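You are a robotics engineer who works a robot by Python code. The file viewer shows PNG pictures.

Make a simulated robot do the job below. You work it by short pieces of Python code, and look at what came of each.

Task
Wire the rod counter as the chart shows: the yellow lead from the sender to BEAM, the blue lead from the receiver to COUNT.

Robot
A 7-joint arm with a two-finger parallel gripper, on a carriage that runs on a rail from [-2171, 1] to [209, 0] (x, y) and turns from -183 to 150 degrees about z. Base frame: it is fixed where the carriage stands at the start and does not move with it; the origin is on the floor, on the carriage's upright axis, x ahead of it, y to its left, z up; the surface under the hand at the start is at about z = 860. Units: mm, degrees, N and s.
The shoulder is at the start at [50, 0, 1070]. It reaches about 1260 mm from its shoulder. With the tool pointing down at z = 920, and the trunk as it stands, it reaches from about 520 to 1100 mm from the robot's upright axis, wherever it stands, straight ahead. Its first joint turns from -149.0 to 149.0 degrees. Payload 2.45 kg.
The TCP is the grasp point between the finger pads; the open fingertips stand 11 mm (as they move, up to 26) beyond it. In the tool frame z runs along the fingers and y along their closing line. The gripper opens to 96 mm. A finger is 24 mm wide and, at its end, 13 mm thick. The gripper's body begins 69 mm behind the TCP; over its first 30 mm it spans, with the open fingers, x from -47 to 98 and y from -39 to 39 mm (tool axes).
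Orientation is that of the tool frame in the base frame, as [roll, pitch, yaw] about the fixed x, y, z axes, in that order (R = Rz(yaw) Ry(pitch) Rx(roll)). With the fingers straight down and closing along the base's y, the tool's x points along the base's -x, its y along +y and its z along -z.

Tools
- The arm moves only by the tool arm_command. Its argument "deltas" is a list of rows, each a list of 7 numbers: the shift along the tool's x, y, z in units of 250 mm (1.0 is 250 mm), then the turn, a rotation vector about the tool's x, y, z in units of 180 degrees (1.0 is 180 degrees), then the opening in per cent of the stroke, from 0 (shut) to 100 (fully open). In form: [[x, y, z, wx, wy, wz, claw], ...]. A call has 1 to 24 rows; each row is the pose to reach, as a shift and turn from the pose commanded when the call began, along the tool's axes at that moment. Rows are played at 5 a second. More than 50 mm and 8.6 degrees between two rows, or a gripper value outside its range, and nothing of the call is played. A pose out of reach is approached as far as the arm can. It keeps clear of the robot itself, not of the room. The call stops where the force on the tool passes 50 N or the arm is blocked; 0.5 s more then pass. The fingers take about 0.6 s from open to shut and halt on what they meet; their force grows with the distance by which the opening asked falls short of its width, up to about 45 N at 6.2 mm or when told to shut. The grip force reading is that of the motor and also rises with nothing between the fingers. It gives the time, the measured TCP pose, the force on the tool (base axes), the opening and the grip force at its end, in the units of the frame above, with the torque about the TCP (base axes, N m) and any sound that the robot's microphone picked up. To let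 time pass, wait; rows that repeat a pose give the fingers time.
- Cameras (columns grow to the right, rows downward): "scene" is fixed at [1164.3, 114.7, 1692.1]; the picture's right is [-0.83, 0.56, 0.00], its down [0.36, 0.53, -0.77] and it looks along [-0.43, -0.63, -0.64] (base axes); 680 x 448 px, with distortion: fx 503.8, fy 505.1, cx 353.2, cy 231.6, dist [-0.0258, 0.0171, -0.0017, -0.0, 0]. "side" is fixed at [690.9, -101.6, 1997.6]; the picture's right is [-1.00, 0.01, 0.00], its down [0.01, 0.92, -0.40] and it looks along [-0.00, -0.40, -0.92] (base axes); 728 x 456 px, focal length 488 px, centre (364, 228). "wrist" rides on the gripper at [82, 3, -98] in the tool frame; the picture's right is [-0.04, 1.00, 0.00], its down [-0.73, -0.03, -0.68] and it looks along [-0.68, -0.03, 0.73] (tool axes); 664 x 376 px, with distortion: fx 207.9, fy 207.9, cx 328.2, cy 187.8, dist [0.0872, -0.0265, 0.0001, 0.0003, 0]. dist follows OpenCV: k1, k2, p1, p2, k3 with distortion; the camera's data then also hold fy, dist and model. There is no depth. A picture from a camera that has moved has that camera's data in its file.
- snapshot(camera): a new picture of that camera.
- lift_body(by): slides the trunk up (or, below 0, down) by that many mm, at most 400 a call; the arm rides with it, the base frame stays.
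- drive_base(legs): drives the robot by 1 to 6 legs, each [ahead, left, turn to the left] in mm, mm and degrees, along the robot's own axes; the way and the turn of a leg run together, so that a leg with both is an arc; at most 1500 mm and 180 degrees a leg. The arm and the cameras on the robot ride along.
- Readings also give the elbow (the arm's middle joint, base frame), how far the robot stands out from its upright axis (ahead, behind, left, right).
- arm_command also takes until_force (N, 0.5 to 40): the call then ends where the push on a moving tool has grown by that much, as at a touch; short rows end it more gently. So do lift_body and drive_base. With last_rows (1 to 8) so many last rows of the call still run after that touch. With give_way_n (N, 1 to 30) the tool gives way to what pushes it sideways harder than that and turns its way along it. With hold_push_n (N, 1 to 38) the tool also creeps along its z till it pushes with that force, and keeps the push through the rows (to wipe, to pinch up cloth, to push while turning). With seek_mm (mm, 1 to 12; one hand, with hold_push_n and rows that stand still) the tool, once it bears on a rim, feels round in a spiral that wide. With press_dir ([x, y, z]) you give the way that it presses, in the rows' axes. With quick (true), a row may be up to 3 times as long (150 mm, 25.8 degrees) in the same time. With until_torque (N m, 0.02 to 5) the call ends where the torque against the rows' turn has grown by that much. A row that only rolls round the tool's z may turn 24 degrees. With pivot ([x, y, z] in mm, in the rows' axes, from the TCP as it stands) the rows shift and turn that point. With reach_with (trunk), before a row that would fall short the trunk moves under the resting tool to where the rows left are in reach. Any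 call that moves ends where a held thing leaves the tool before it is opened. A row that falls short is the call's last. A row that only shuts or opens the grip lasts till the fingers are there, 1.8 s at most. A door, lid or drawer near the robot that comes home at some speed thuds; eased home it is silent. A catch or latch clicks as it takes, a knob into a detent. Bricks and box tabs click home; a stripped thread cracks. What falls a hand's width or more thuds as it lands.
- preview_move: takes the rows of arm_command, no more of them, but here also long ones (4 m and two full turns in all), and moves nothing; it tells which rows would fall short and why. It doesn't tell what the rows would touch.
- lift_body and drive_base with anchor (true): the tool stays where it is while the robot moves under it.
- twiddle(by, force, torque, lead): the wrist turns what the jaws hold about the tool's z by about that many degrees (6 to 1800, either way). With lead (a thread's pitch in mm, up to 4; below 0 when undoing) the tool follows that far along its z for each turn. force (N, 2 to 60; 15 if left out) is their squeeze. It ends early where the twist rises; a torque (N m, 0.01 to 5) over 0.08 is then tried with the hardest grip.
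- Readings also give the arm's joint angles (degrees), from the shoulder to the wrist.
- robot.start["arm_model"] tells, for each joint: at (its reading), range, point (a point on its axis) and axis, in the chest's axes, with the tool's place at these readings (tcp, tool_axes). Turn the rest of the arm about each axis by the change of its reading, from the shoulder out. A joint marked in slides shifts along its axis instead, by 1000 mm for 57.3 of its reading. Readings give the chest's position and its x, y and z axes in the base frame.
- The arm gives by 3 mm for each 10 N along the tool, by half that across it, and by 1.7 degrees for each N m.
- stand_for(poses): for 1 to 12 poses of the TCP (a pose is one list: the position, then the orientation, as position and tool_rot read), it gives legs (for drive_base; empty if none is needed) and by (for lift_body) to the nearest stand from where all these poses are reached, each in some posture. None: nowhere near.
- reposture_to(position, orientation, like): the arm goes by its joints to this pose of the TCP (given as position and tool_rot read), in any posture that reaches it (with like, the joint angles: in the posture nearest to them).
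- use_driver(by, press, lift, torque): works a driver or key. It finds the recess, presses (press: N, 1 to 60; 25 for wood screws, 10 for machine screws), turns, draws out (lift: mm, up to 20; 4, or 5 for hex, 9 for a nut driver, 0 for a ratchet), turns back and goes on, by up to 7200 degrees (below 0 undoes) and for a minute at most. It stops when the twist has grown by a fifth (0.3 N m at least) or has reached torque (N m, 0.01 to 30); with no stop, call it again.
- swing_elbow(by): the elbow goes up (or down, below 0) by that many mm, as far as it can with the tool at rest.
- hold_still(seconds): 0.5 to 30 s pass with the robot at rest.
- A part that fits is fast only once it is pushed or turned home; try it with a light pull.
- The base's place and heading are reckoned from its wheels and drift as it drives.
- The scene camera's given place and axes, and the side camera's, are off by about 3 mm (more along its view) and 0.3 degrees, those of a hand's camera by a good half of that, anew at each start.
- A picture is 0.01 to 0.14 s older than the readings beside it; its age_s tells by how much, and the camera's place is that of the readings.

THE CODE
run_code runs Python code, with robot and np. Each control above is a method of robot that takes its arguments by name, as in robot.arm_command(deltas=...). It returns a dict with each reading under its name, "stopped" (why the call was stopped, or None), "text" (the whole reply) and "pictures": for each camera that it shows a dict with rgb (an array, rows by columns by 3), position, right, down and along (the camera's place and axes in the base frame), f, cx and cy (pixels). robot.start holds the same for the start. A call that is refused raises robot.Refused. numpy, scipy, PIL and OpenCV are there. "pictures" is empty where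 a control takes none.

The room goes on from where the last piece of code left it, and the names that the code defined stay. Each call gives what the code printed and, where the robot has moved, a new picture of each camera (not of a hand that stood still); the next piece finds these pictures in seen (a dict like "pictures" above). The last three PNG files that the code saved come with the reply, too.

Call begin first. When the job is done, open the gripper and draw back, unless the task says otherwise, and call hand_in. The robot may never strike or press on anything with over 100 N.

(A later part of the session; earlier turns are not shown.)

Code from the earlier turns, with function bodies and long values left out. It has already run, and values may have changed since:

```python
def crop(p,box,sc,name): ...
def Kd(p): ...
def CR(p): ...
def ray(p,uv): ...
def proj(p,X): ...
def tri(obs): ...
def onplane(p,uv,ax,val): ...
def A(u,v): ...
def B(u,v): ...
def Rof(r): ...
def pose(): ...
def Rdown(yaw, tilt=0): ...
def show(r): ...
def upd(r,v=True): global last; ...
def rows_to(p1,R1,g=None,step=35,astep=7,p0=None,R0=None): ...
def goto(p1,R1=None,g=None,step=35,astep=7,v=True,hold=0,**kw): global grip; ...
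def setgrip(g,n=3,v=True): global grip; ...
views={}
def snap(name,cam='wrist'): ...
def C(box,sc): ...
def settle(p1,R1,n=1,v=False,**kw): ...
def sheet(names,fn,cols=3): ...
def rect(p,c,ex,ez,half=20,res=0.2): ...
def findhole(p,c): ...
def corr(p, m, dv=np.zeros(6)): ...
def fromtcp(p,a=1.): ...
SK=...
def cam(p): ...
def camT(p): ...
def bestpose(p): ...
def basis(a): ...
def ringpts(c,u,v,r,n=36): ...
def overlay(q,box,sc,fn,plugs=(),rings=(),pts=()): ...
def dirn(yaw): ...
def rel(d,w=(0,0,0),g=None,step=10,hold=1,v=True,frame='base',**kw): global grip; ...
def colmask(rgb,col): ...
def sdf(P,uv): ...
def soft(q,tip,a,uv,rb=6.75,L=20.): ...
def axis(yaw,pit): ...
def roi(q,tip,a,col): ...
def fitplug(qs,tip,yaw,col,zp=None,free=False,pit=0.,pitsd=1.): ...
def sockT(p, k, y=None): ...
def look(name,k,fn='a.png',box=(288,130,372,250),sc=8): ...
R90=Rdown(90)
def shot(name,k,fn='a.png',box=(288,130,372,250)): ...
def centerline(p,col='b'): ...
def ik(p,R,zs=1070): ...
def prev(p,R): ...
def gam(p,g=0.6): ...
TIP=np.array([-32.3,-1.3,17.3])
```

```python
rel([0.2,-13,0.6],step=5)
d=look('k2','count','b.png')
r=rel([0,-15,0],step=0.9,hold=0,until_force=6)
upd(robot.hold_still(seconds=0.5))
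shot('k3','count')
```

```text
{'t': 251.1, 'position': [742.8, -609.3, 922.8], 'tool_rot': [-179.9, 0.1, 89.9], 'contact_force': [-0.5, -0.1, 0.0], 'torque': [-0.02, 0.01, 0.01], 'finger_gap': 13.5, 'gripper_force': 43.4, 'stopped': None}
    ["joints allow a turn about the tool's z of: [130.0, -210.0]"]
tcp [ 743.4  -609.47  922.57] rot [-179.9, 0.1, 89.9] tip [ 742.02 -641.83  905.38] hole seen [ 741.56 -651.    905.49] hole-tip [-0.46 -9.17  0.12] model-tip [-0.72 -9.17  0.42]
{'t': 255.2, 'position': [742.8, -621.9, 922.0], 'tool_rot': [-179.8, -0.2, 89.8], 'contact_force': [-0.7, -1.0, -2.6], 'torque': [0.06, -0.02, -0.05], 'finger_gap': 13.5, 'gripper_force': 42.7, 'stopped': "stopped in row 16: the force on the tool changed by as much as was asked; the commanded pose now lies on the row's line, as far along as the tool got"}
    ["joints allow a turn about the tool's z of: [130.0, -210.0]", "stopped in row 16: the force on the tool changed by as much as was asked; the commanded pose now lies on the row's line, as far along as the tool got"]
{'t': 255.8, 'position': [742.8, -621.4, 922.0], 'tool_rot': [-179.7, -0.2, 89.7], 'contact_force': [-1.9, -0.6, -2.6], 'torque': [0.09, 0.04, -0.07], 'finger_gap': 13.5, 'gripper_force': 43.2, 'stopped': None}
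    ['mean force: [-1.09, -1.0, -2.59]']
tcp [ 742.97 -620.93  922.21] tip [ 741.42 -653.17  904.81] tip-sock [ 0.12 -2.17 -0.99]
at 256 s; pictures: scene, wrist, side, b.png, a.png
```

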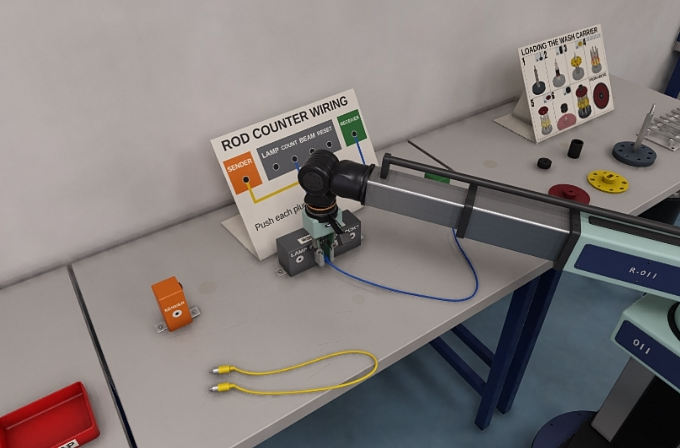

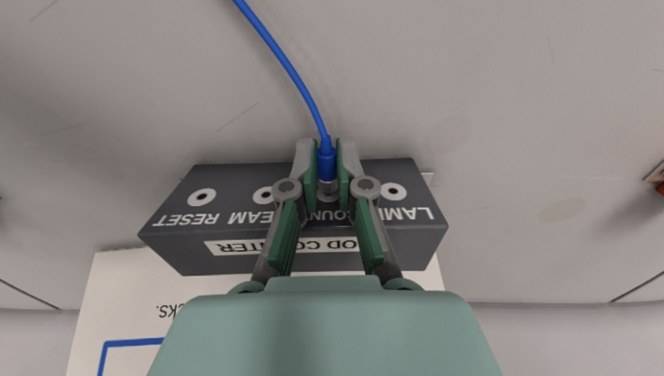

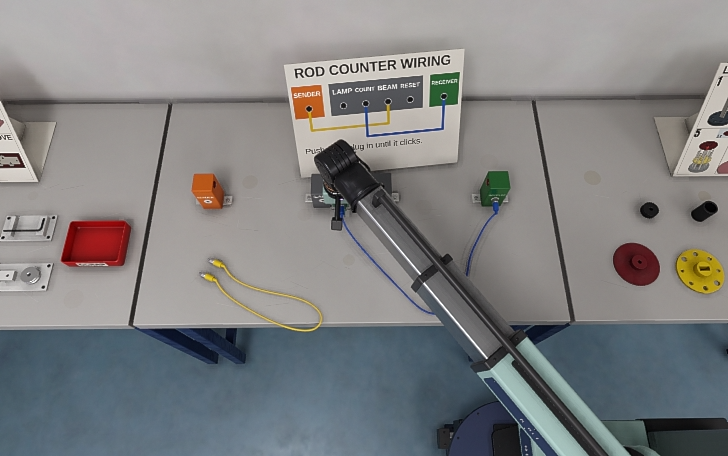

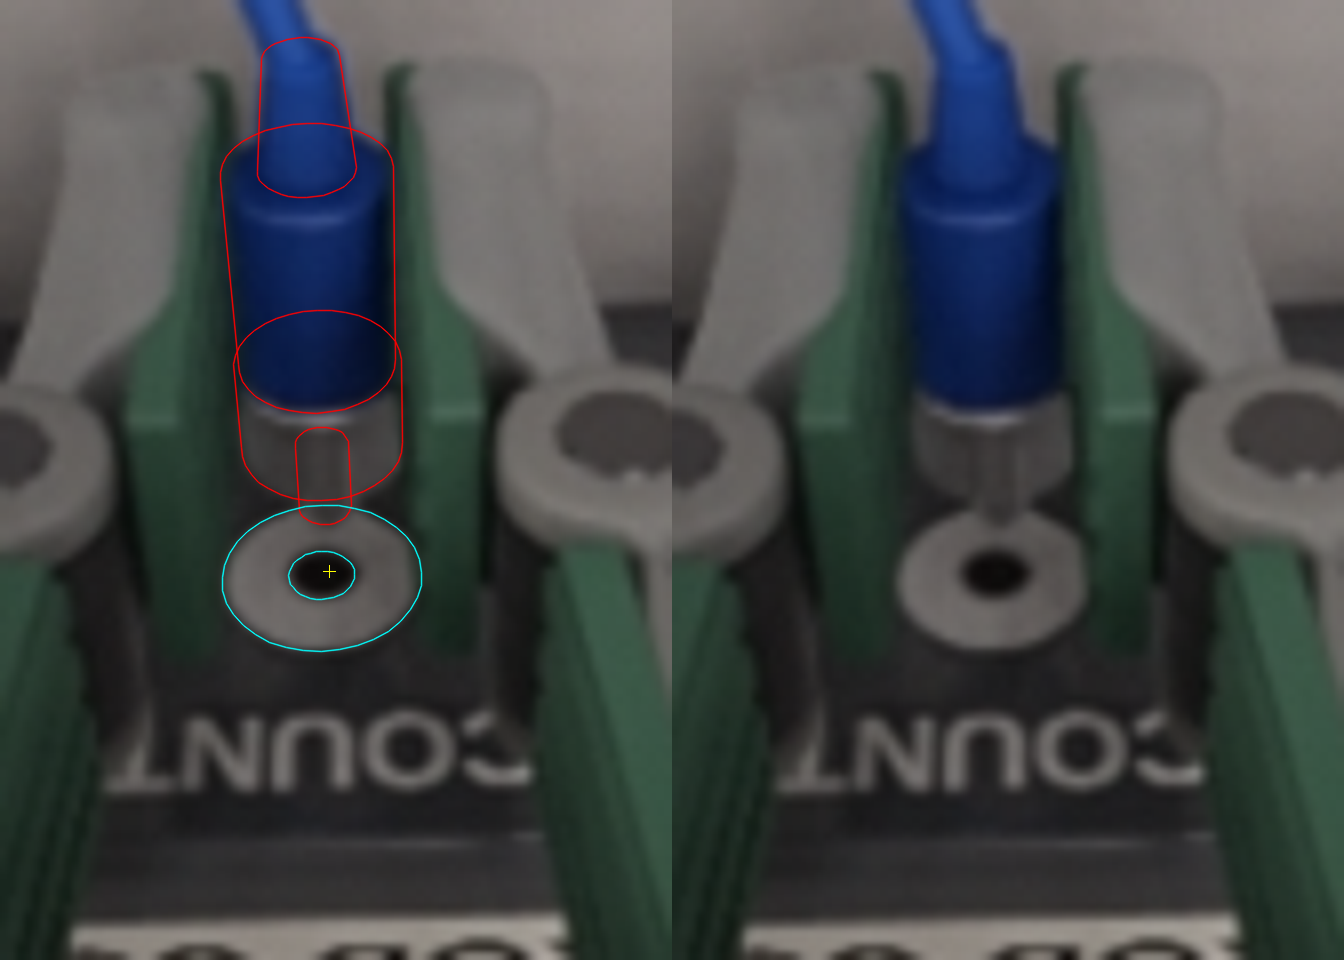

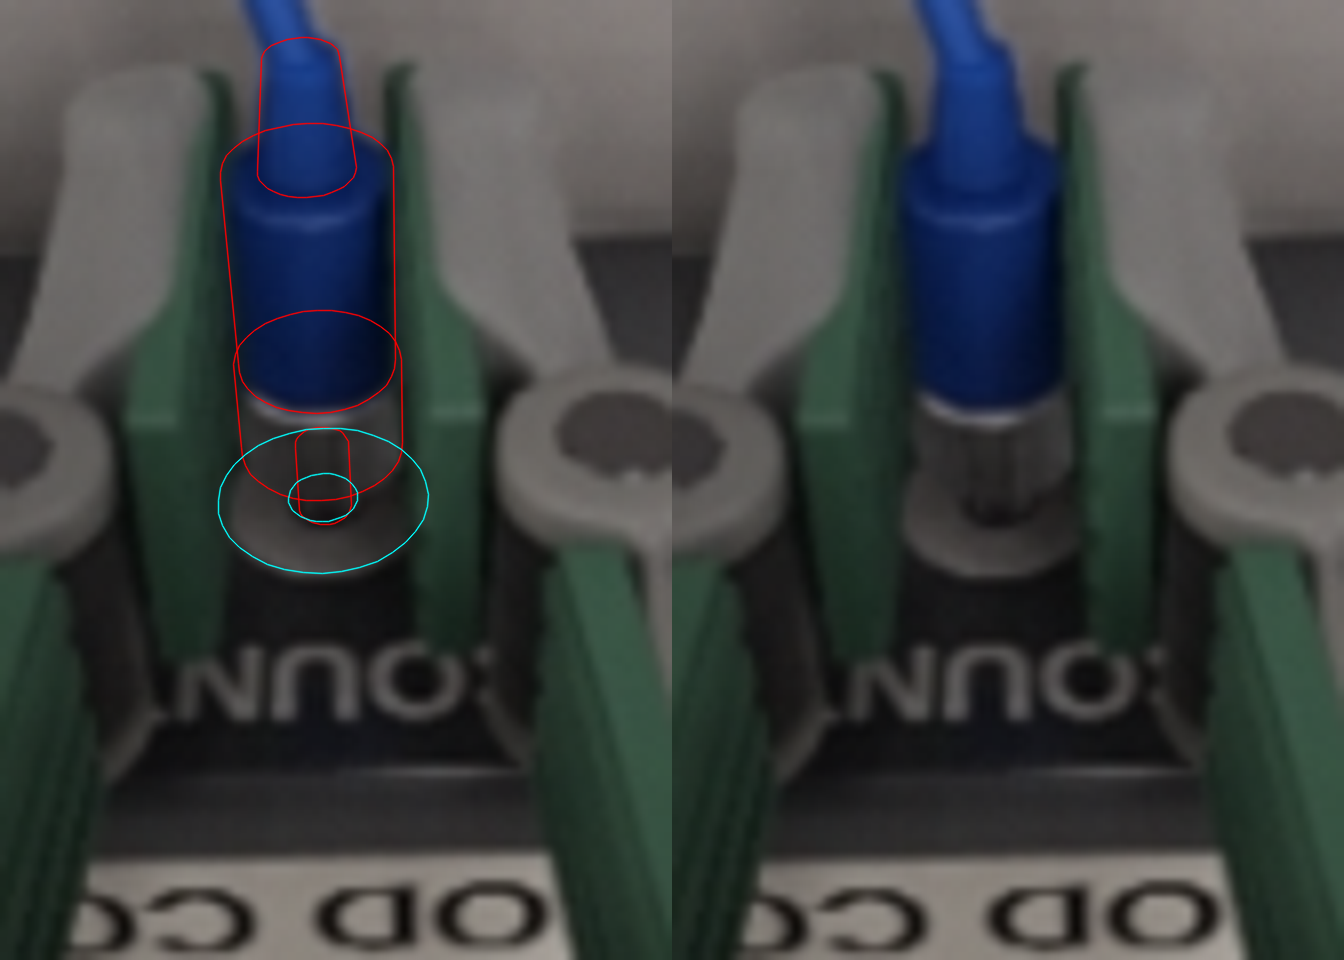

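```python
r=rel([-0.3,0,-0.7],hold=3)
r=rel([0,-12,0],step=0.6,hold=0,until_force=20)
shot('k4','count')
```

```text
{'t': 256.6, 'position': [743.4, -620.8, 922.2], 'tool_rot': [-179.7, -0.2, 89.7], 'contact_force': [-1.6, -1.0, -2.3], 'torque': [0.07, 0.07, -0.05], 'finger_gap': 13.5, 'gripper_force': 42.7, 'stopped': None}
    ['mean force: [-2.1, -0.26, -2.98]', "joints allow a turn about the tool's z of: [130.0, -210.0]"]
{'t': 261.0, 'position': [742.4, -628.9, 921.9], 'tool_rot': [-179.9, -0.7, 89.7], 'contact_force': [-1.3, 9.6, -2.7], 'torque': [0.23, 0.06, -0.03], 'finger_gap': 13.5, 'gripper_force': 43.1, 'stopped': None}
    ["joints allow a turn about the tool's z of: [130.0, -210.0]", 'heard: snap']
tcp [ 742.11 -628.05  922.13] tip [ 740.63 -660.15  904.48] tip-sock [-0.67 -9.15 -1.32]
at 261 s; pictures: scene, wrist, side, a.png
```

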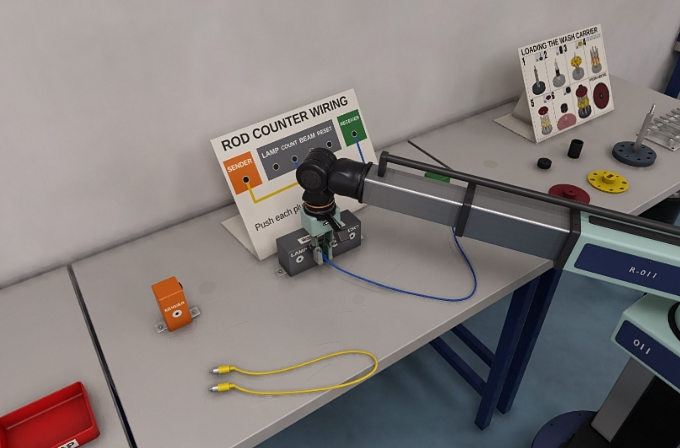

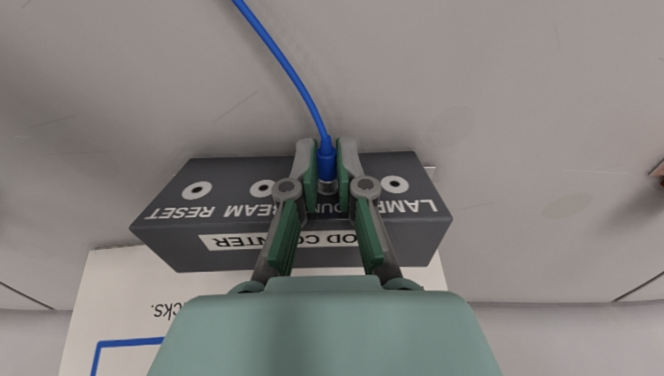

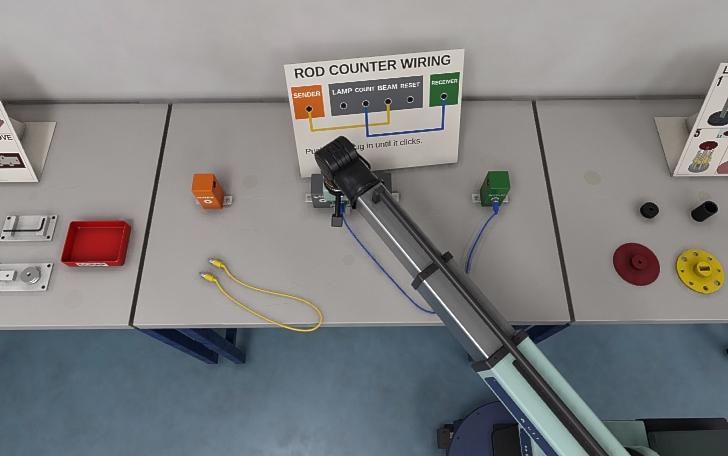

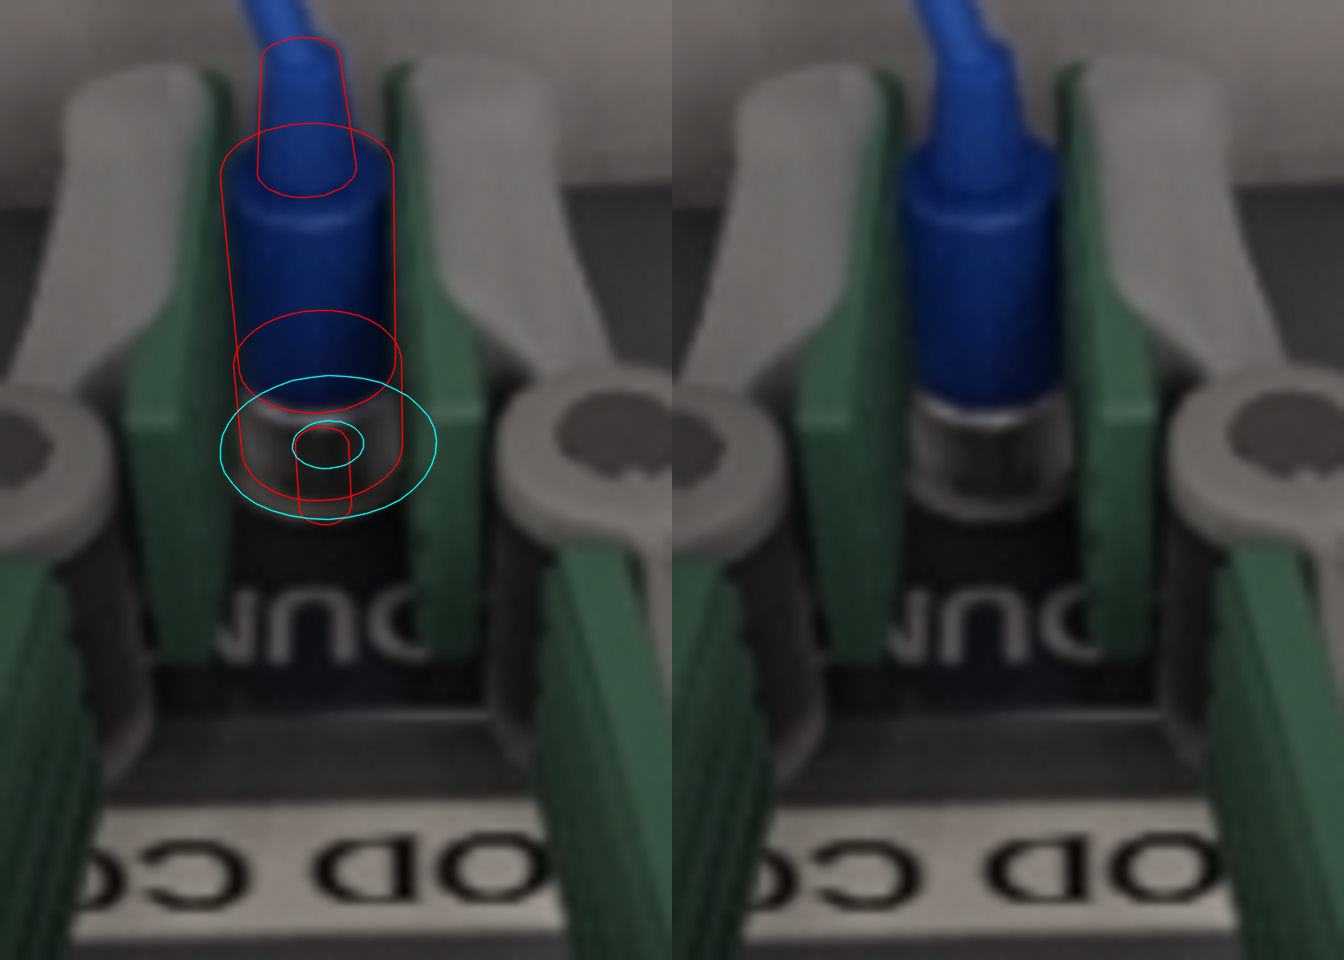

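```python
def tug_release():
    for i in range(9):
        r=rel([0,1.2,0],hold=3,v=False);print(r['position'],r.get('mean force'),r.get('heard'))
        if r['mean force'][1]<-2.5: break
    else:
        print('no pull built up!');return False
    rel([0,r['mean force'][1]*0.5,0],hold=2)
    setgrip(35,4)
    rel([0,4,50],step=10)
    return True
if tug_release():
    settle([741,-585,975],Rdown(90),n=0,g=100)
    upd(robot.hold_still(seconds=0.5),False)
    p=snap('k5');crop(p,(228,50,428,220),5,'a.png')
    tl=[]
    for n,q,yw in [('y0',[1040,-480,930],157),('y1',[1050,-545,925],90),('y2',[1075,-520,925],120)]:
        goto(np.array(q)+[0,0,25],Rdown(yw),v=False);settle(q,Rdown(yw),n=0);upd(robot.hold_still(seconds=0.5),False);snap(n)
    sheet(['y0','y1','y2'],'b.png')
```

```text
[742.4, -629.2, 921.8] [-1.57, 7.06, -3.19] None
[742.4, -629.1, 921.7] [-1.29, 4.48, -2.93] None
[742.5, -629.1, 921.7] [-2.14, 2.67, -2.94] None
[742.5, -629.1, 921.6] [-1.94, -0.76, -2.94] None
[742.5, -629.0, 921.5] [-1.73, -4.17, -2.77] None
{'t': 266.2, 'position': [742.5, -629.0, 921.6], 'tool_rot': [-179.8, 0.0, 89.7], 'contact_force': [-1.8, 0.0, -2.0], 'torque': [0.05, 0.05, -0.07], 'finger_gap': 13.5, 'gripper_force': 42.3, 'stopped': None}
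    ['mean force: [-1.59, -0.59, -2.67]', "joints allow a turn about the tool's z of: [130.0, -210.0]"]
{'t': 268.0, 'position': [742.5, -629.0, 922.1], 'tool_rot': [-179.8, 0.0, 89.7], 'contact_force': [-0.3, 1.0, 0.2], 'torque': [0.02, -0.03, 0.02], 'finger_gap': 33.1, 'gripper_force': 0.0, 'stopped': None}
    ['mean force: [-0.3, 0.01, -1.08]', "joints allow a turn about the tool's z of: [130.0, -210.0]"]
{'t': 269.8, 'position': [743.0, -625.0, 974.2], 'tool_rot': [-179.8, 0.0, 89.7], 'contact_force': [-0.6, -0.2, 0.6], 'torque': [0.02, -0.01, 0.0], 'finger_gap': 33.1, 'gripper_force': 0.1, 'stopped': None}
    ["joints allow a turn about the tool's z of: [130.0, -210.0]"]
at 282 s; pictures: scene, wrist, side, a.png, b.png
```

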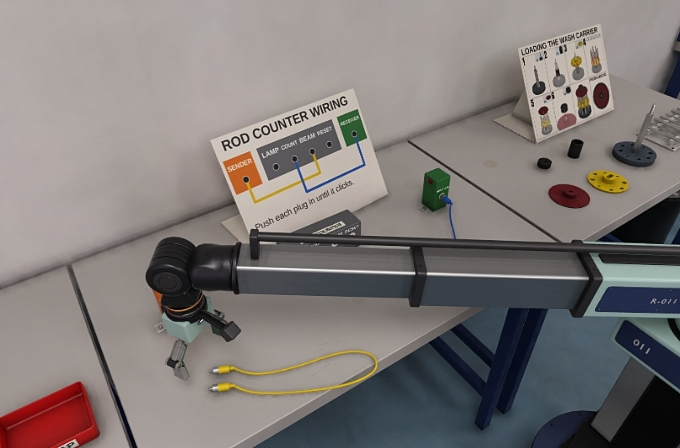

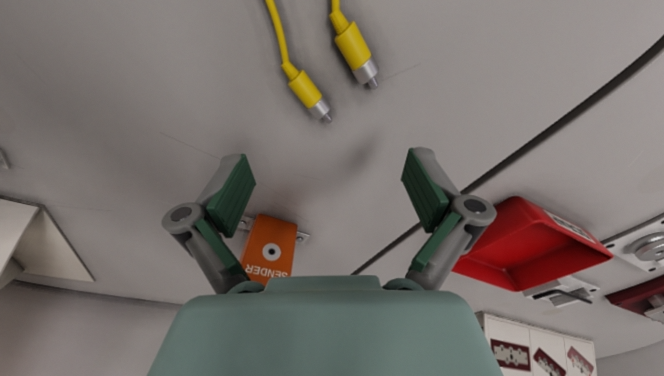

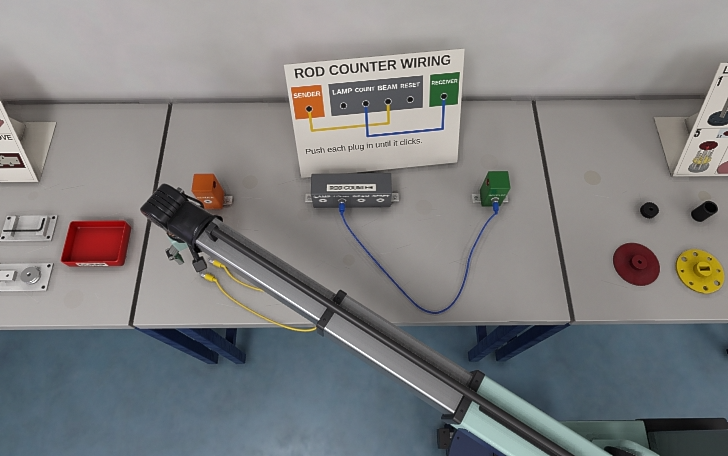

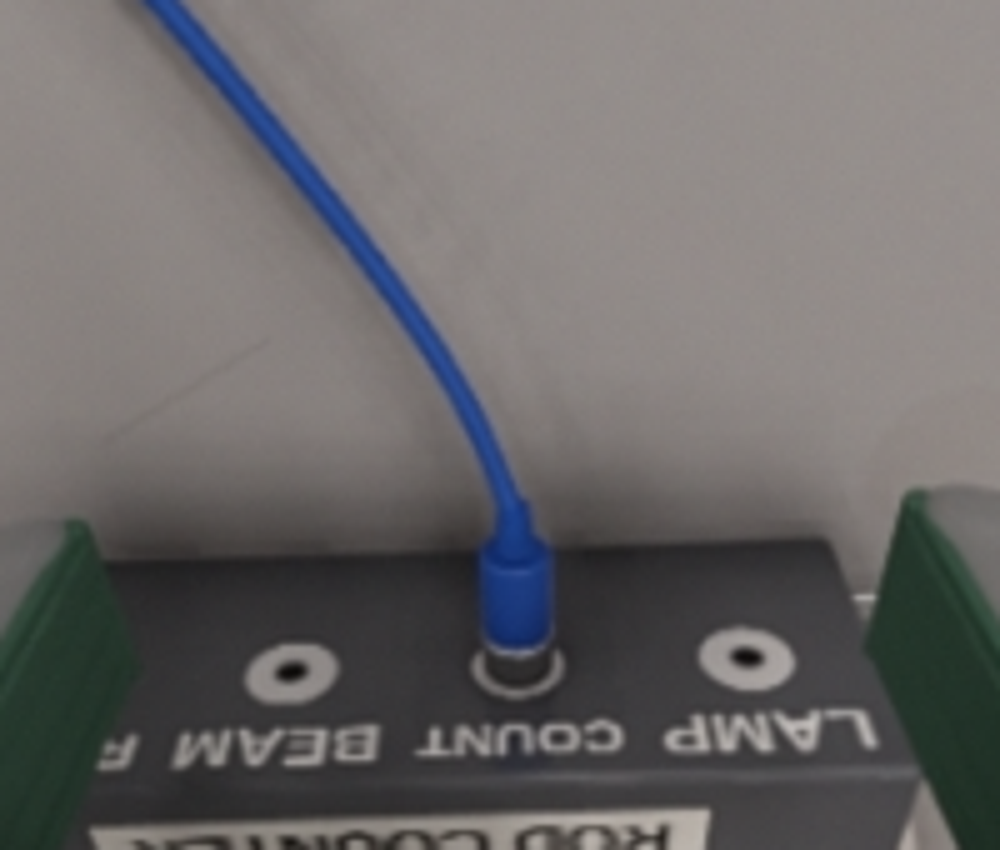

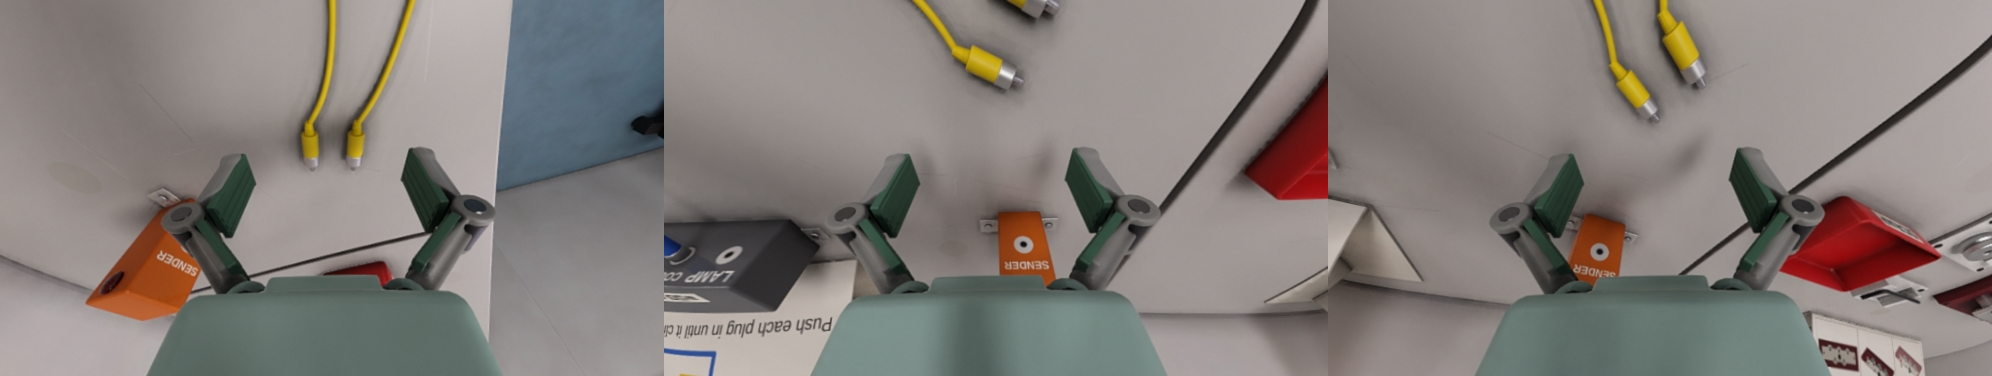

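```python
qs=[cam(views[n]) for n in ('y0','y2')]
g2=tri([(qs[0],(353.5,171)),(qs[1],(374,88))])[0];g1=tri([(qs[0],(315,171)),(qs[1],(328,122))])[0];print(g1,g2)
Y2,c=fitplug(qs,g2,157,'y');print(Y2,c)
Y1,c=fitplug(qs+[cam(views['y1'])],g1,157,'y');print(Y1,c)
TIP0=np.array([-31.8,-1.2,17.6])
Ry=Rdown(Y2[3]);Pg=Y2[:3]-Ry@TIP0;print(Pg)
goto([Pg[0],Pg[1],935],Ry,g=40,v=False)
goto([Pg[0],Pg[1],906],Ry,g=29,hold=3)
upd(robot.hold_still(seconds=0.5),False)
p=snap('y3');t,R=bestpose(p)
x,c=fitplug([cam(p)],Y2[:3],Y2[3],'y',zp=Y2[2],pitsd=.05);print(x,c,'in tool',R.T@(x[:3]-t),t)
overlay(cam(p),(268,90,388,210),7,'a.png',[(x[:3],axis(x[3],x[4]))])
print(robot.preview_move(deltas=rows_to(SK['sender']-R90@TIP0+[0,-14,0],R90))['text'])
```

```text
[1070.59 -509.46  876.01] [1087.47 -476.59  873.64]
[1089.1  -476.87  866.87  155.77   -0.17    6.76   20.  ] 18.53106241252431
[1072.13 -512.62  868.07  155.6    -0.52    6.76   20.  ] 26.070968779042946
[1060.59 -462.72  884.47]
{'t': 284.2, 'position': [1059.6, -460.3, 906.6], 'tool_rot': [-180.0, -0.1, 155.6], 'contact_force': [-1.1, 0.4, 0.2], 'torque': [-0.01, -0.03, 0.01], 'finger_gap': 27.3, 'gripper_force': 0.0, 'stopped': None}
    ['mean force: [0.1, -0.34, -0.73]', "joints allow a turn about the tool's z of: [170.0, -160.0]"]
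[1089.83 -476.6   866.87  155.16    0.      6.75   20.  ] 7.642040211336523 in tool [-34.17  -2.52  39.63] [1059.76 -460.18  906.51]
every row is in reach
at 285 s; pictures: scene, wrist, side, a.png
```

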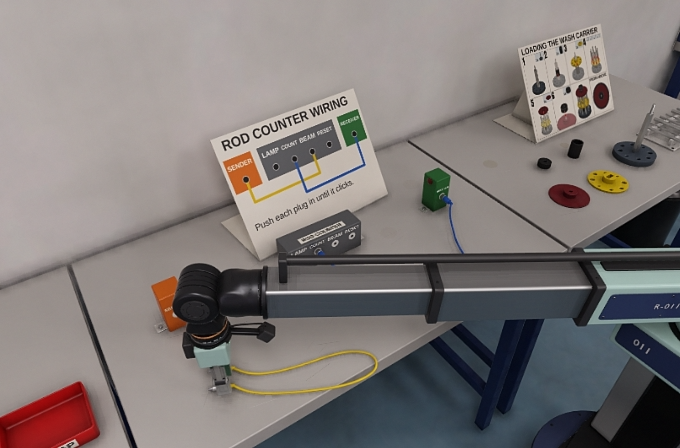

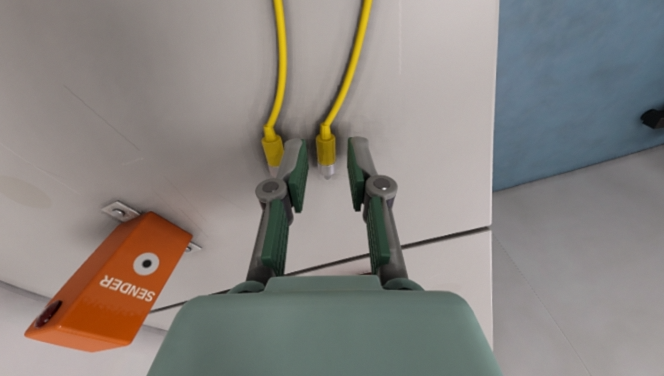

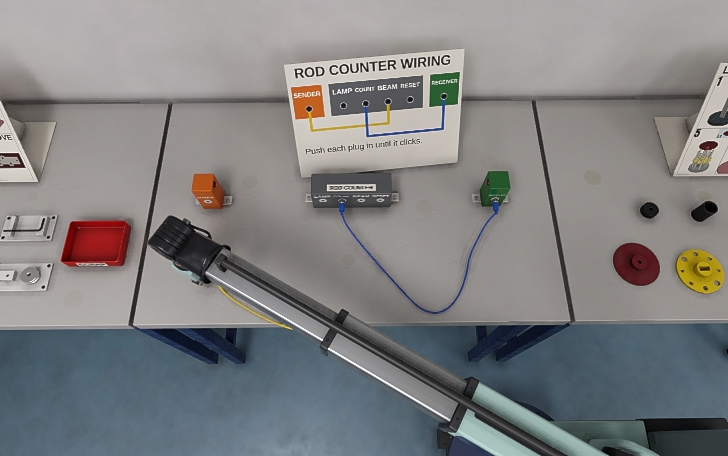

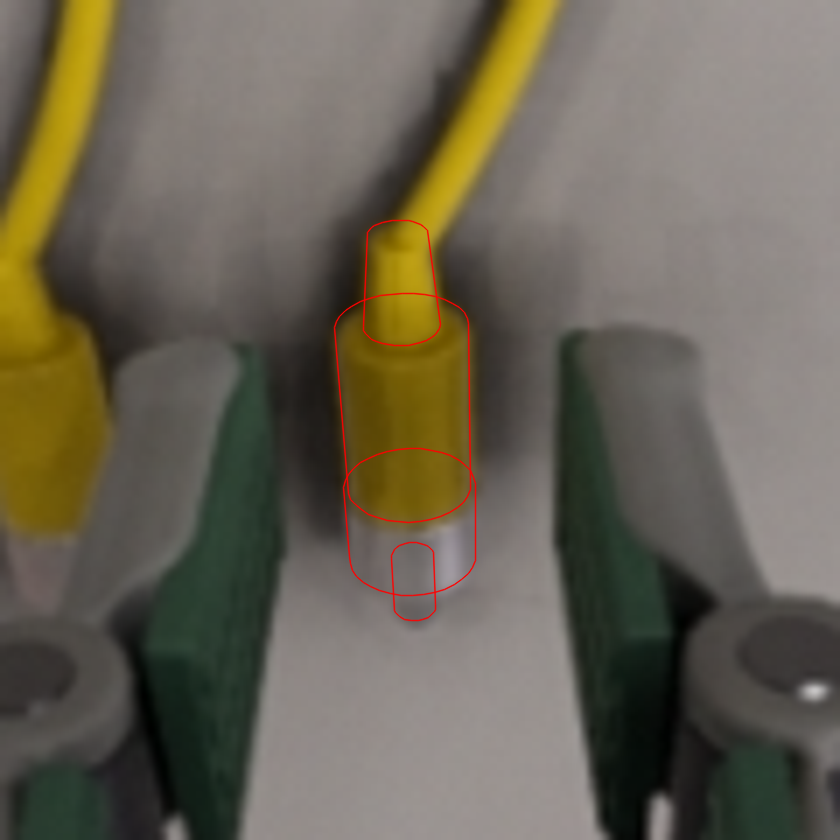

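```python
rel([-0.4,-1.2,0],frame='tool',hold=1,v=False)
r=rel([0,0,-19.3],step=3,until_force=5)
upd(robot.hold_still(seconds=0.5),False)
p=snap('y4');t,R=bestpose(p);print(t)
x,c=fitplug([camT(p)],TIP0,0,'y',zp=t[2]-869.3,pitsd=.05);print(x,c)
overlay(camT(p),(278,100,378,220),7,'a.png',[(TIP0,[1,0,0])])
```

```text
{'t': 287.1, 'position': [1059.3, -461.9, 887.0], 'tool_rot': [-180.0, -0.1, 155.6], 'contact_force': [-0.2, 1.1, 0.5], 'torque': [0.0, -0.04, 0.02], 'finger_gap': 27.1, 'gripper_force': 0.1, 'stopped': None}
    ["joints allow a turn about the tool's z of: [170.0, -160.0]"]
[1059.15 -461.68  886.71]
[-31.2   -1.4   17.41   0.97  -0.     6.75  20.  ] 11.411797282609136
at 288 s; pictures: scene, wrist, side, a.png
```

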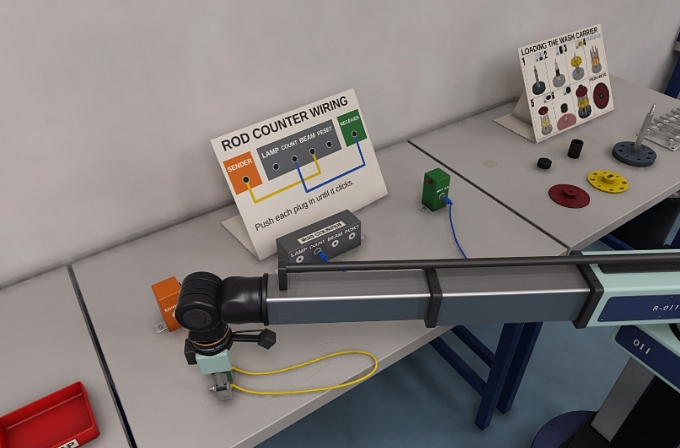

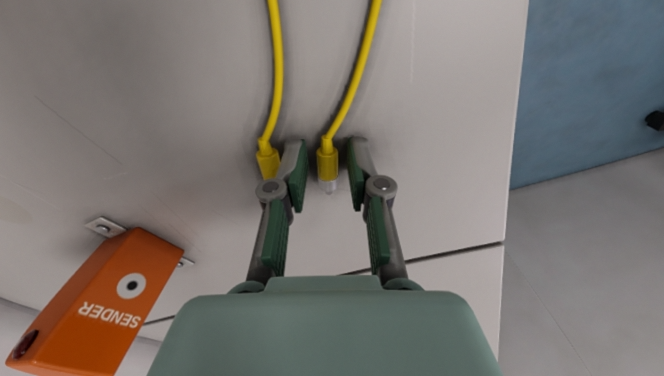

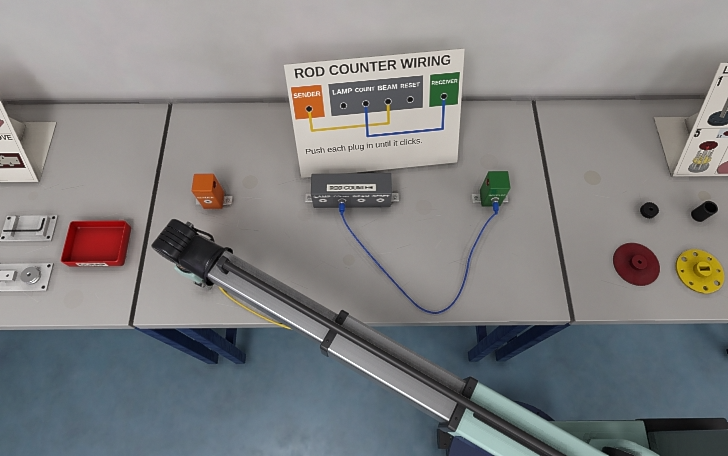

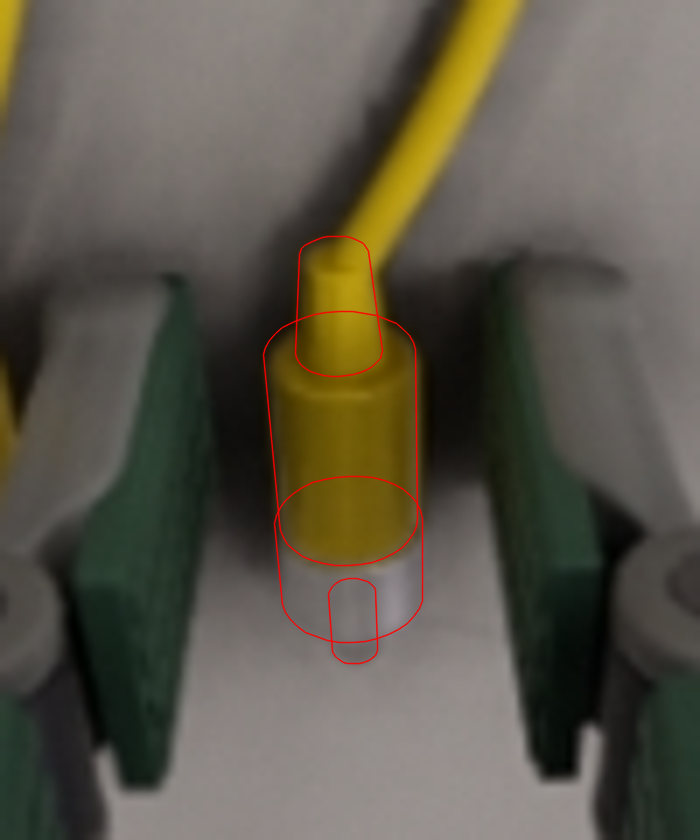

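```python
setgrip(18,2,v=False); setgrip(0,3)
TIP=np.array([-31.7,-1.3,17.2])
rel([0,0,42],step=10,hold=0)
goto([1078,-545,930],Rdown(125),step=12,astep=5,v=False)
goto(SK['sender']-R90@TIP+[0,20,0],R90,step=12,astep=6,hold=2)
d=look('e1','sender')
```

```text
{'t': 289.6, 'position': [1059.3, -461.9, 886.7], 'tool_rot': [-180.0, -0.1, 155.6], 'contact_force': [0.2, 0.0, -0.4], 'torque': [0.0, -0.01, -0.01], 'finger_gap': 13.9, 'gripper_force': 44.6, 'stopped': None}
    ['mean force: [-0.17, 0.1, 0.11]', "joints allow a turn about the tool's z of: [170.0, -160.0]"]
{'t': 291.5, 'position': [1060.0, -462.6, 929.3], 'tool_rot': [-180.0, -0.1, 155.6], 'contact_force': [0.0, 0.9, 0.3], 'torque': [-0.01, -0.03, 0.0], 'finger_gap': 13.9, 'gripper_force': 45.3, 'stopped': None}
    ["joints allow a turn about the tool's z of: [170.0, -160.0]"]
{'t': 296.0, 'position': [1079.6, -598.0, 921.8], 'tool_rot': [180.0, -0.1, 90.2], 'contact_force': [-0.6, -0.7, -0.7], 'torque': [-0.02, 0.0, -0.02], 'finger_gap': 13.7, 'gripper_force': 44.8, 'stopped': None}
    ['mean force: [0.39, 0.44, -0.83]', "joints allow a turn about the tool's z of: [110.0, -220.0]"]
tcp [1079.49 -598.22  921.12] rot [180.0, -0.1, 90.2] tip [1078.29 -629.9   903.87] hole seen [1077.76 -651.2   906.21] hole-tip [ -0.53 -21.3    2.34] model-tip [ -0.89 -21.3    1.83]
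at 296 s; pictures: scene, wrist, side, a.png
```

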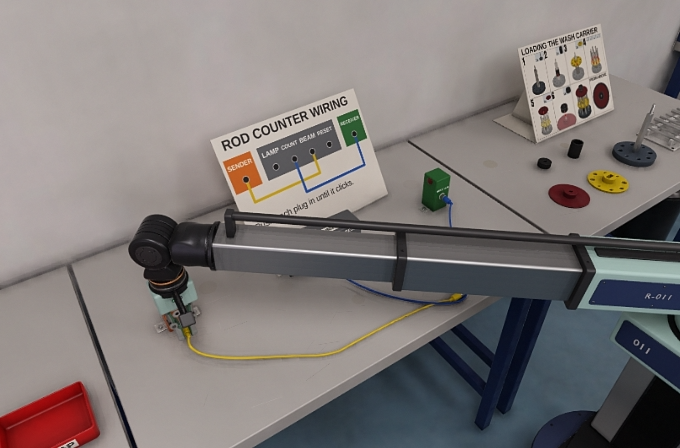

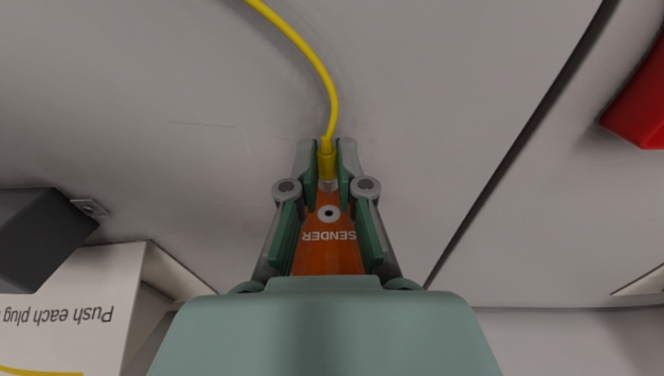

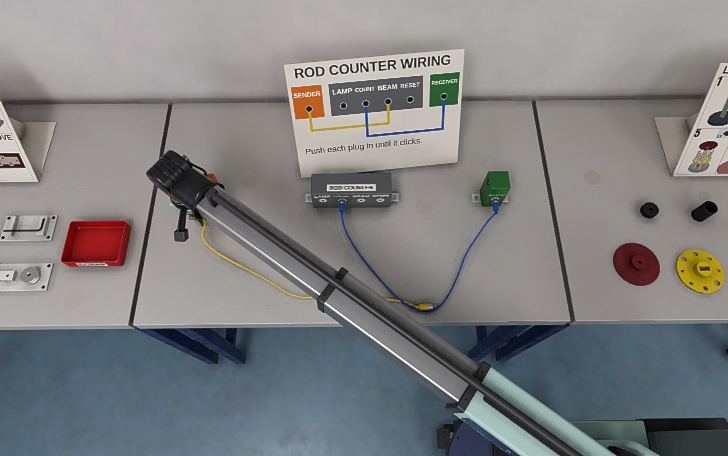

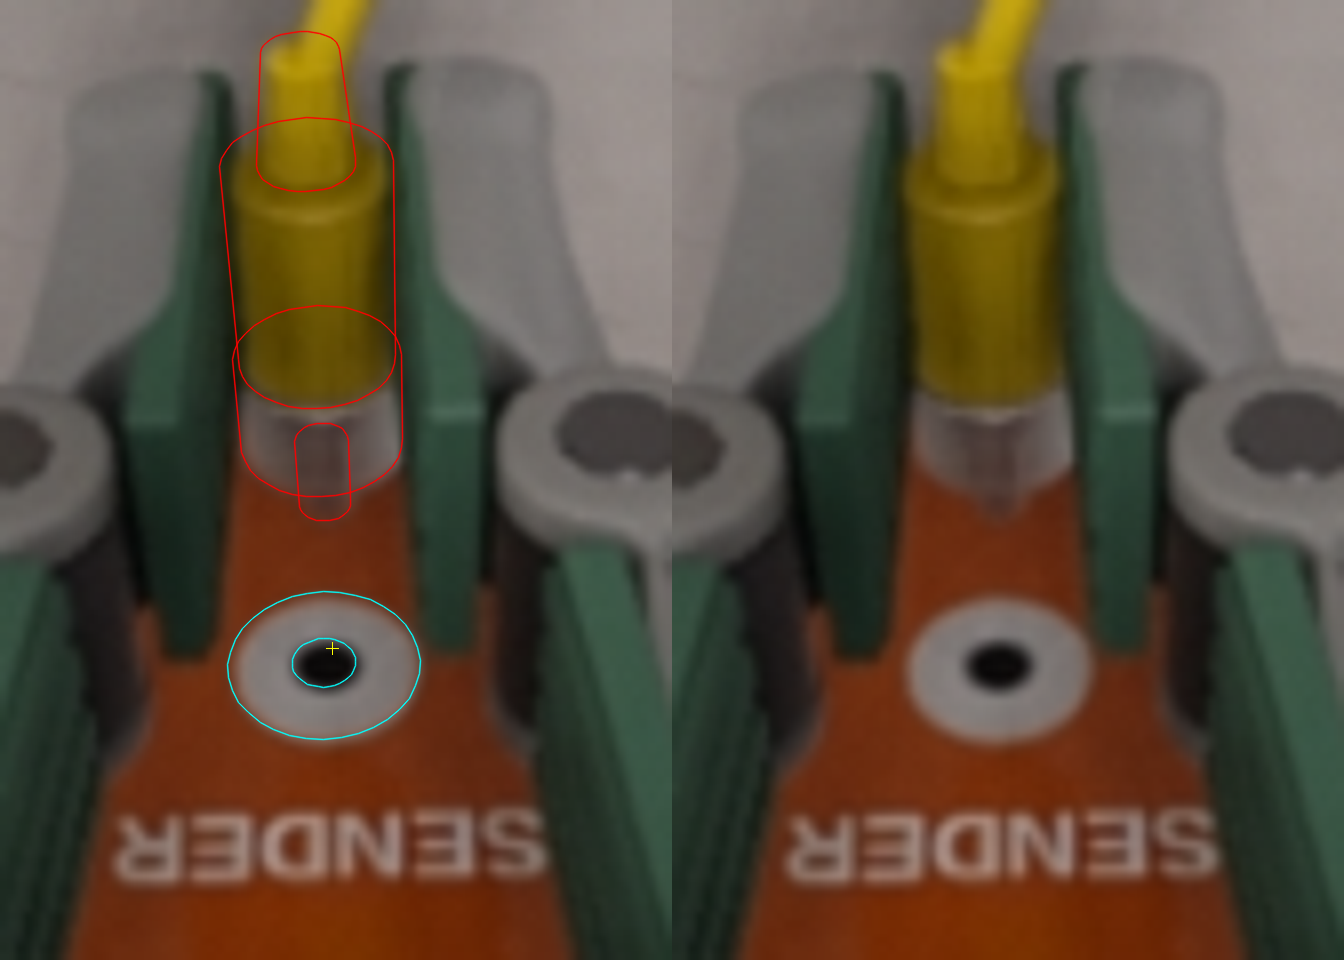

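```python
rel([-0.6,-14,1.7],step=7,hold=1)
p=snap('e2');t,R=bestpose(p);X,uv=sockT(p,'sender');d=X-(t+R@TIP);print(d)
r=rel([0,-13,0],step=1,hold=0,until_force=6)
shot('e3','sender')
```

```text
{'t': 297.6, 'position': [1078.8, -612.9, 922.1], 'tool_rot': [-179.9, -0.1, 89.8], 'contact_force': [0.0, -0.6, -0.2], 'torque': [0.0, 0.02, -0.01], 'finger_gap': 13.7, 'gripper_force': 44.9, 'stopped': None}
    ["joints allow a turn about the tool's z of: [110.0, -220.0]"]
[ 0.58 -7.39  0.05]
{'t': 300.9, 'position': [1078.1, -621.2, 923.5], 'tool_rot': [179.9, -0.3, 89.8], 'contact_force': [0.0, 1.6, 0.5], 'torque': [0.02, -0.02, 0.06], 'finger_gap': 13.7, 'gripper_force': 45.0, 'stopped': "stopped in row 13: the force on the tool changed by as much as was asked; the commanded pose now lies on the row's line, as far along as the tool got"}
    ["joints allow a turn about the tool's z of: [120.0, -220.0]", "stopped in row 13: the force on the tool changed by as much as was asked; the commanded pose now lies on the row's line, as far along as the tool got"]
tcp [1078.88 -621.04  923.74] tip [1077.51 -652.63  906.35] tip-sock [ 0.11 -1.43  0.65]
at 301 s; pictures: scene, wrist, side, a.png
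```

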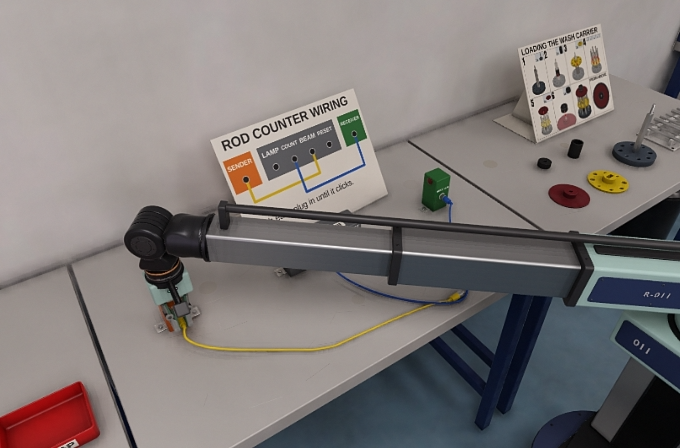

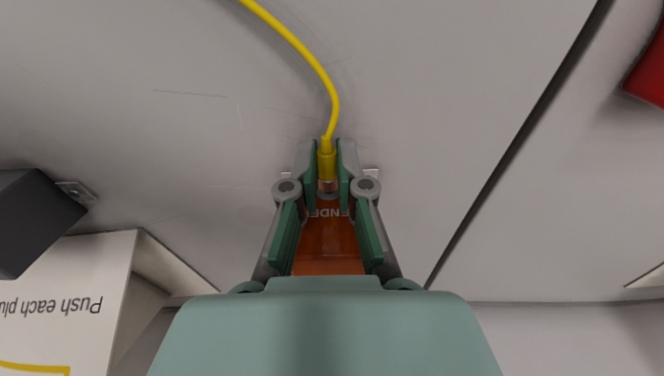

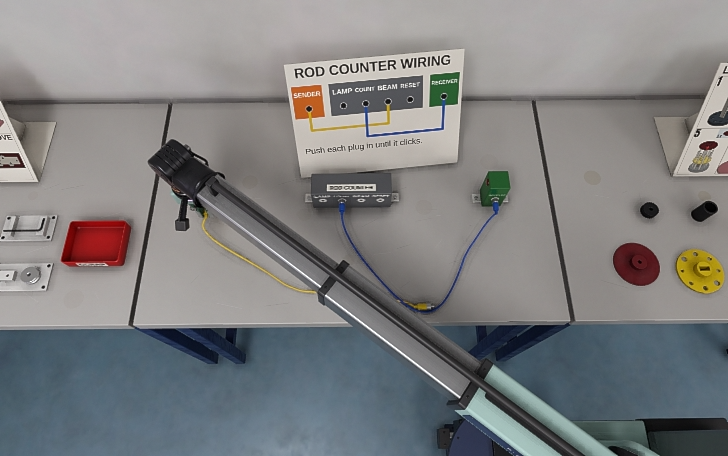

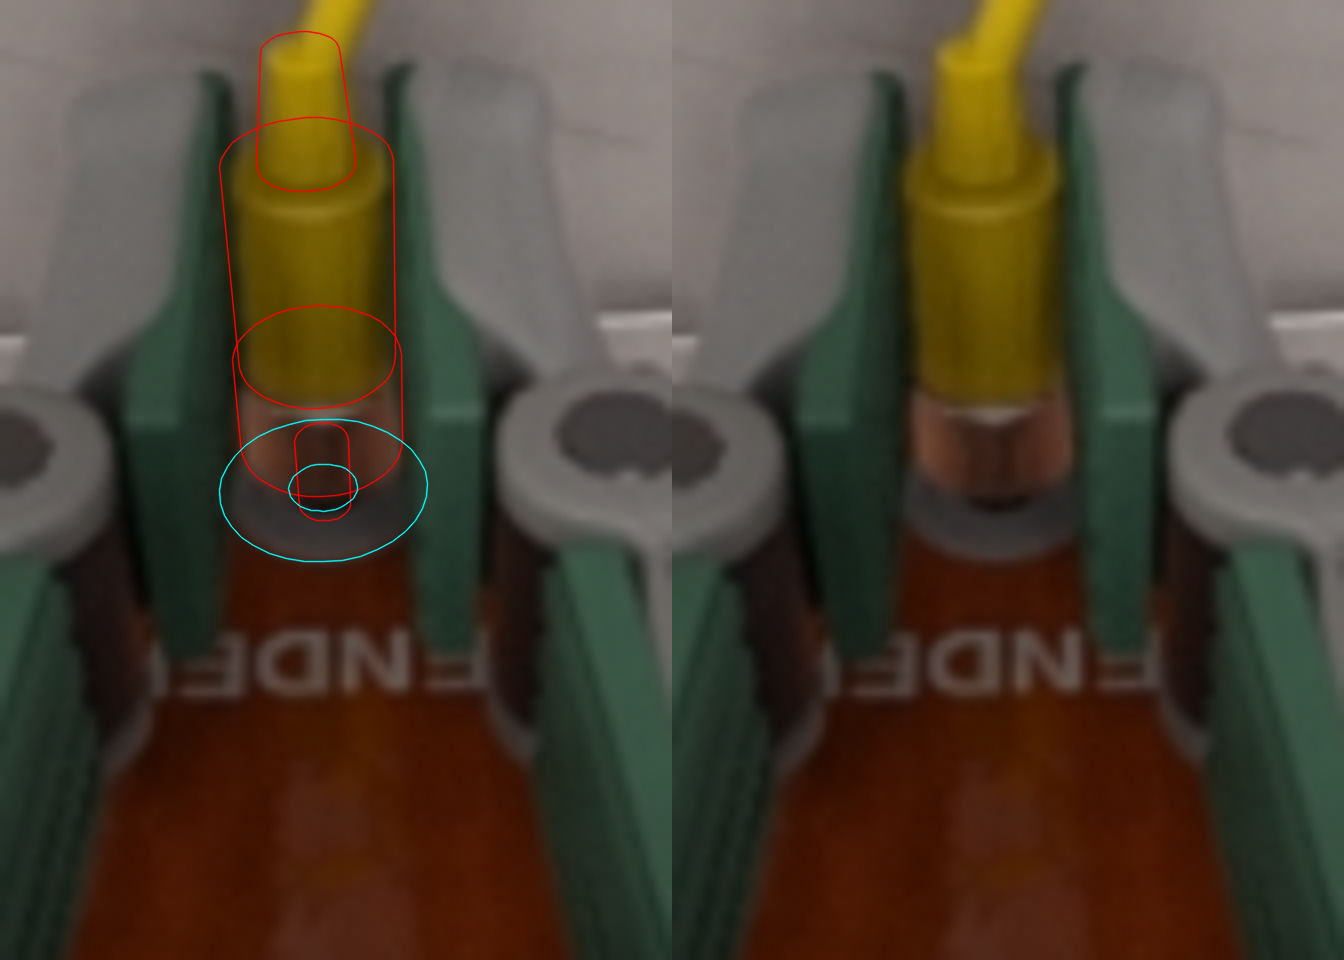

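```python
r=rel([0,-12,0],step=0.6,hold=0,until_force=20)
shot('e4','sender')
if 'snap' in r['text']:
    ok=tug_release()
```

```text
{'t': 305.6, 'position': [1078.8, -627.2, 922.8], 'tool_rot': [-179.9, -0.5, 89.9], 'contact_force': [-1.2, 12.8, 0.8], 'torque': [0.24, -0.02, -0.02], 'finger_gap': 13.7, 'gripper_force': 44.5, 'stopped': None}
    ["joints allow a turn about the tool's z of: [120.0, -220.0]", 'heard: snap']
tcp [1078.86 -627.48  923.44] tip [1077.53 -659.03  905.97] tip-sock [ 0.13 -7.83  0.27]
[1078.8, -627.2, 922.8] [-0.72, 10.87, 1.72] None
[1078.9, -627.1, 922.8] [-1.22, 9.48, 0.07] None
[1078.8, -627.1, 922.7] [-0.26, 7.9, -0.31] None
[1078.8, -627.1, 922.7] [0.6, 5.55, 0.54] None
[1078.8, -627.0, 922.6] [0.21, 3.79, -0.32] None
[1078.8, -627.0, 922.6] [0.55, 1.06, -0.11] None
[1078.8, -626.9, 922.5] [0.72, -2.53, -0.23] None
{'t': 312.5, 'position': [1078.8, -626.9, 922.5], 'tool_rot': [179.8, 0.1, 89.9], 'contact_force': [0.2, -1.4, 0.8], 'torque': [0.0, -0.04, -0.01], 'finger_gap': 13.7, 'gripper_force': 44.2, 'stopped': None}
    ['mean force: [0.25, -1.6, -0.06]', "joints allow a turn about the tool's z of: [120.0, -220.0]"]
{'t': 313.9, 'position': [1078.8, -626.9, 922.5], 'tool_rot': [179.8, 0.1, 89.9], 'contact_force': [0.0, 0.4, 0.2], 'torque': [-0.02, -0.03, 0.06], 'finger_gap': 33.2, 'gripper_force': 0.0, 'stopped': None}
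    ['mean force: [-0.04, -0.41, 0.04]', "joints allow a turn about the tool's z of: [120.0, -220.0]"]
{'t': 315.6, 'position': [1078.0, -624.0, 972.8], 'tool_rot': [179.7, 0.2, 89.9], 'contact_force': [-0.9, 0.1, 0.1], 'torque': [0.01, 0.0, 0.0], 'finger_gap': 33.2, 'gripper_force': 0.1, 'stopped': None}
    ["joints allow a turn about the tool's z of: [120.0, -220.0]"]
at 316 s; pictures: scene, wrist, side, a.png
```

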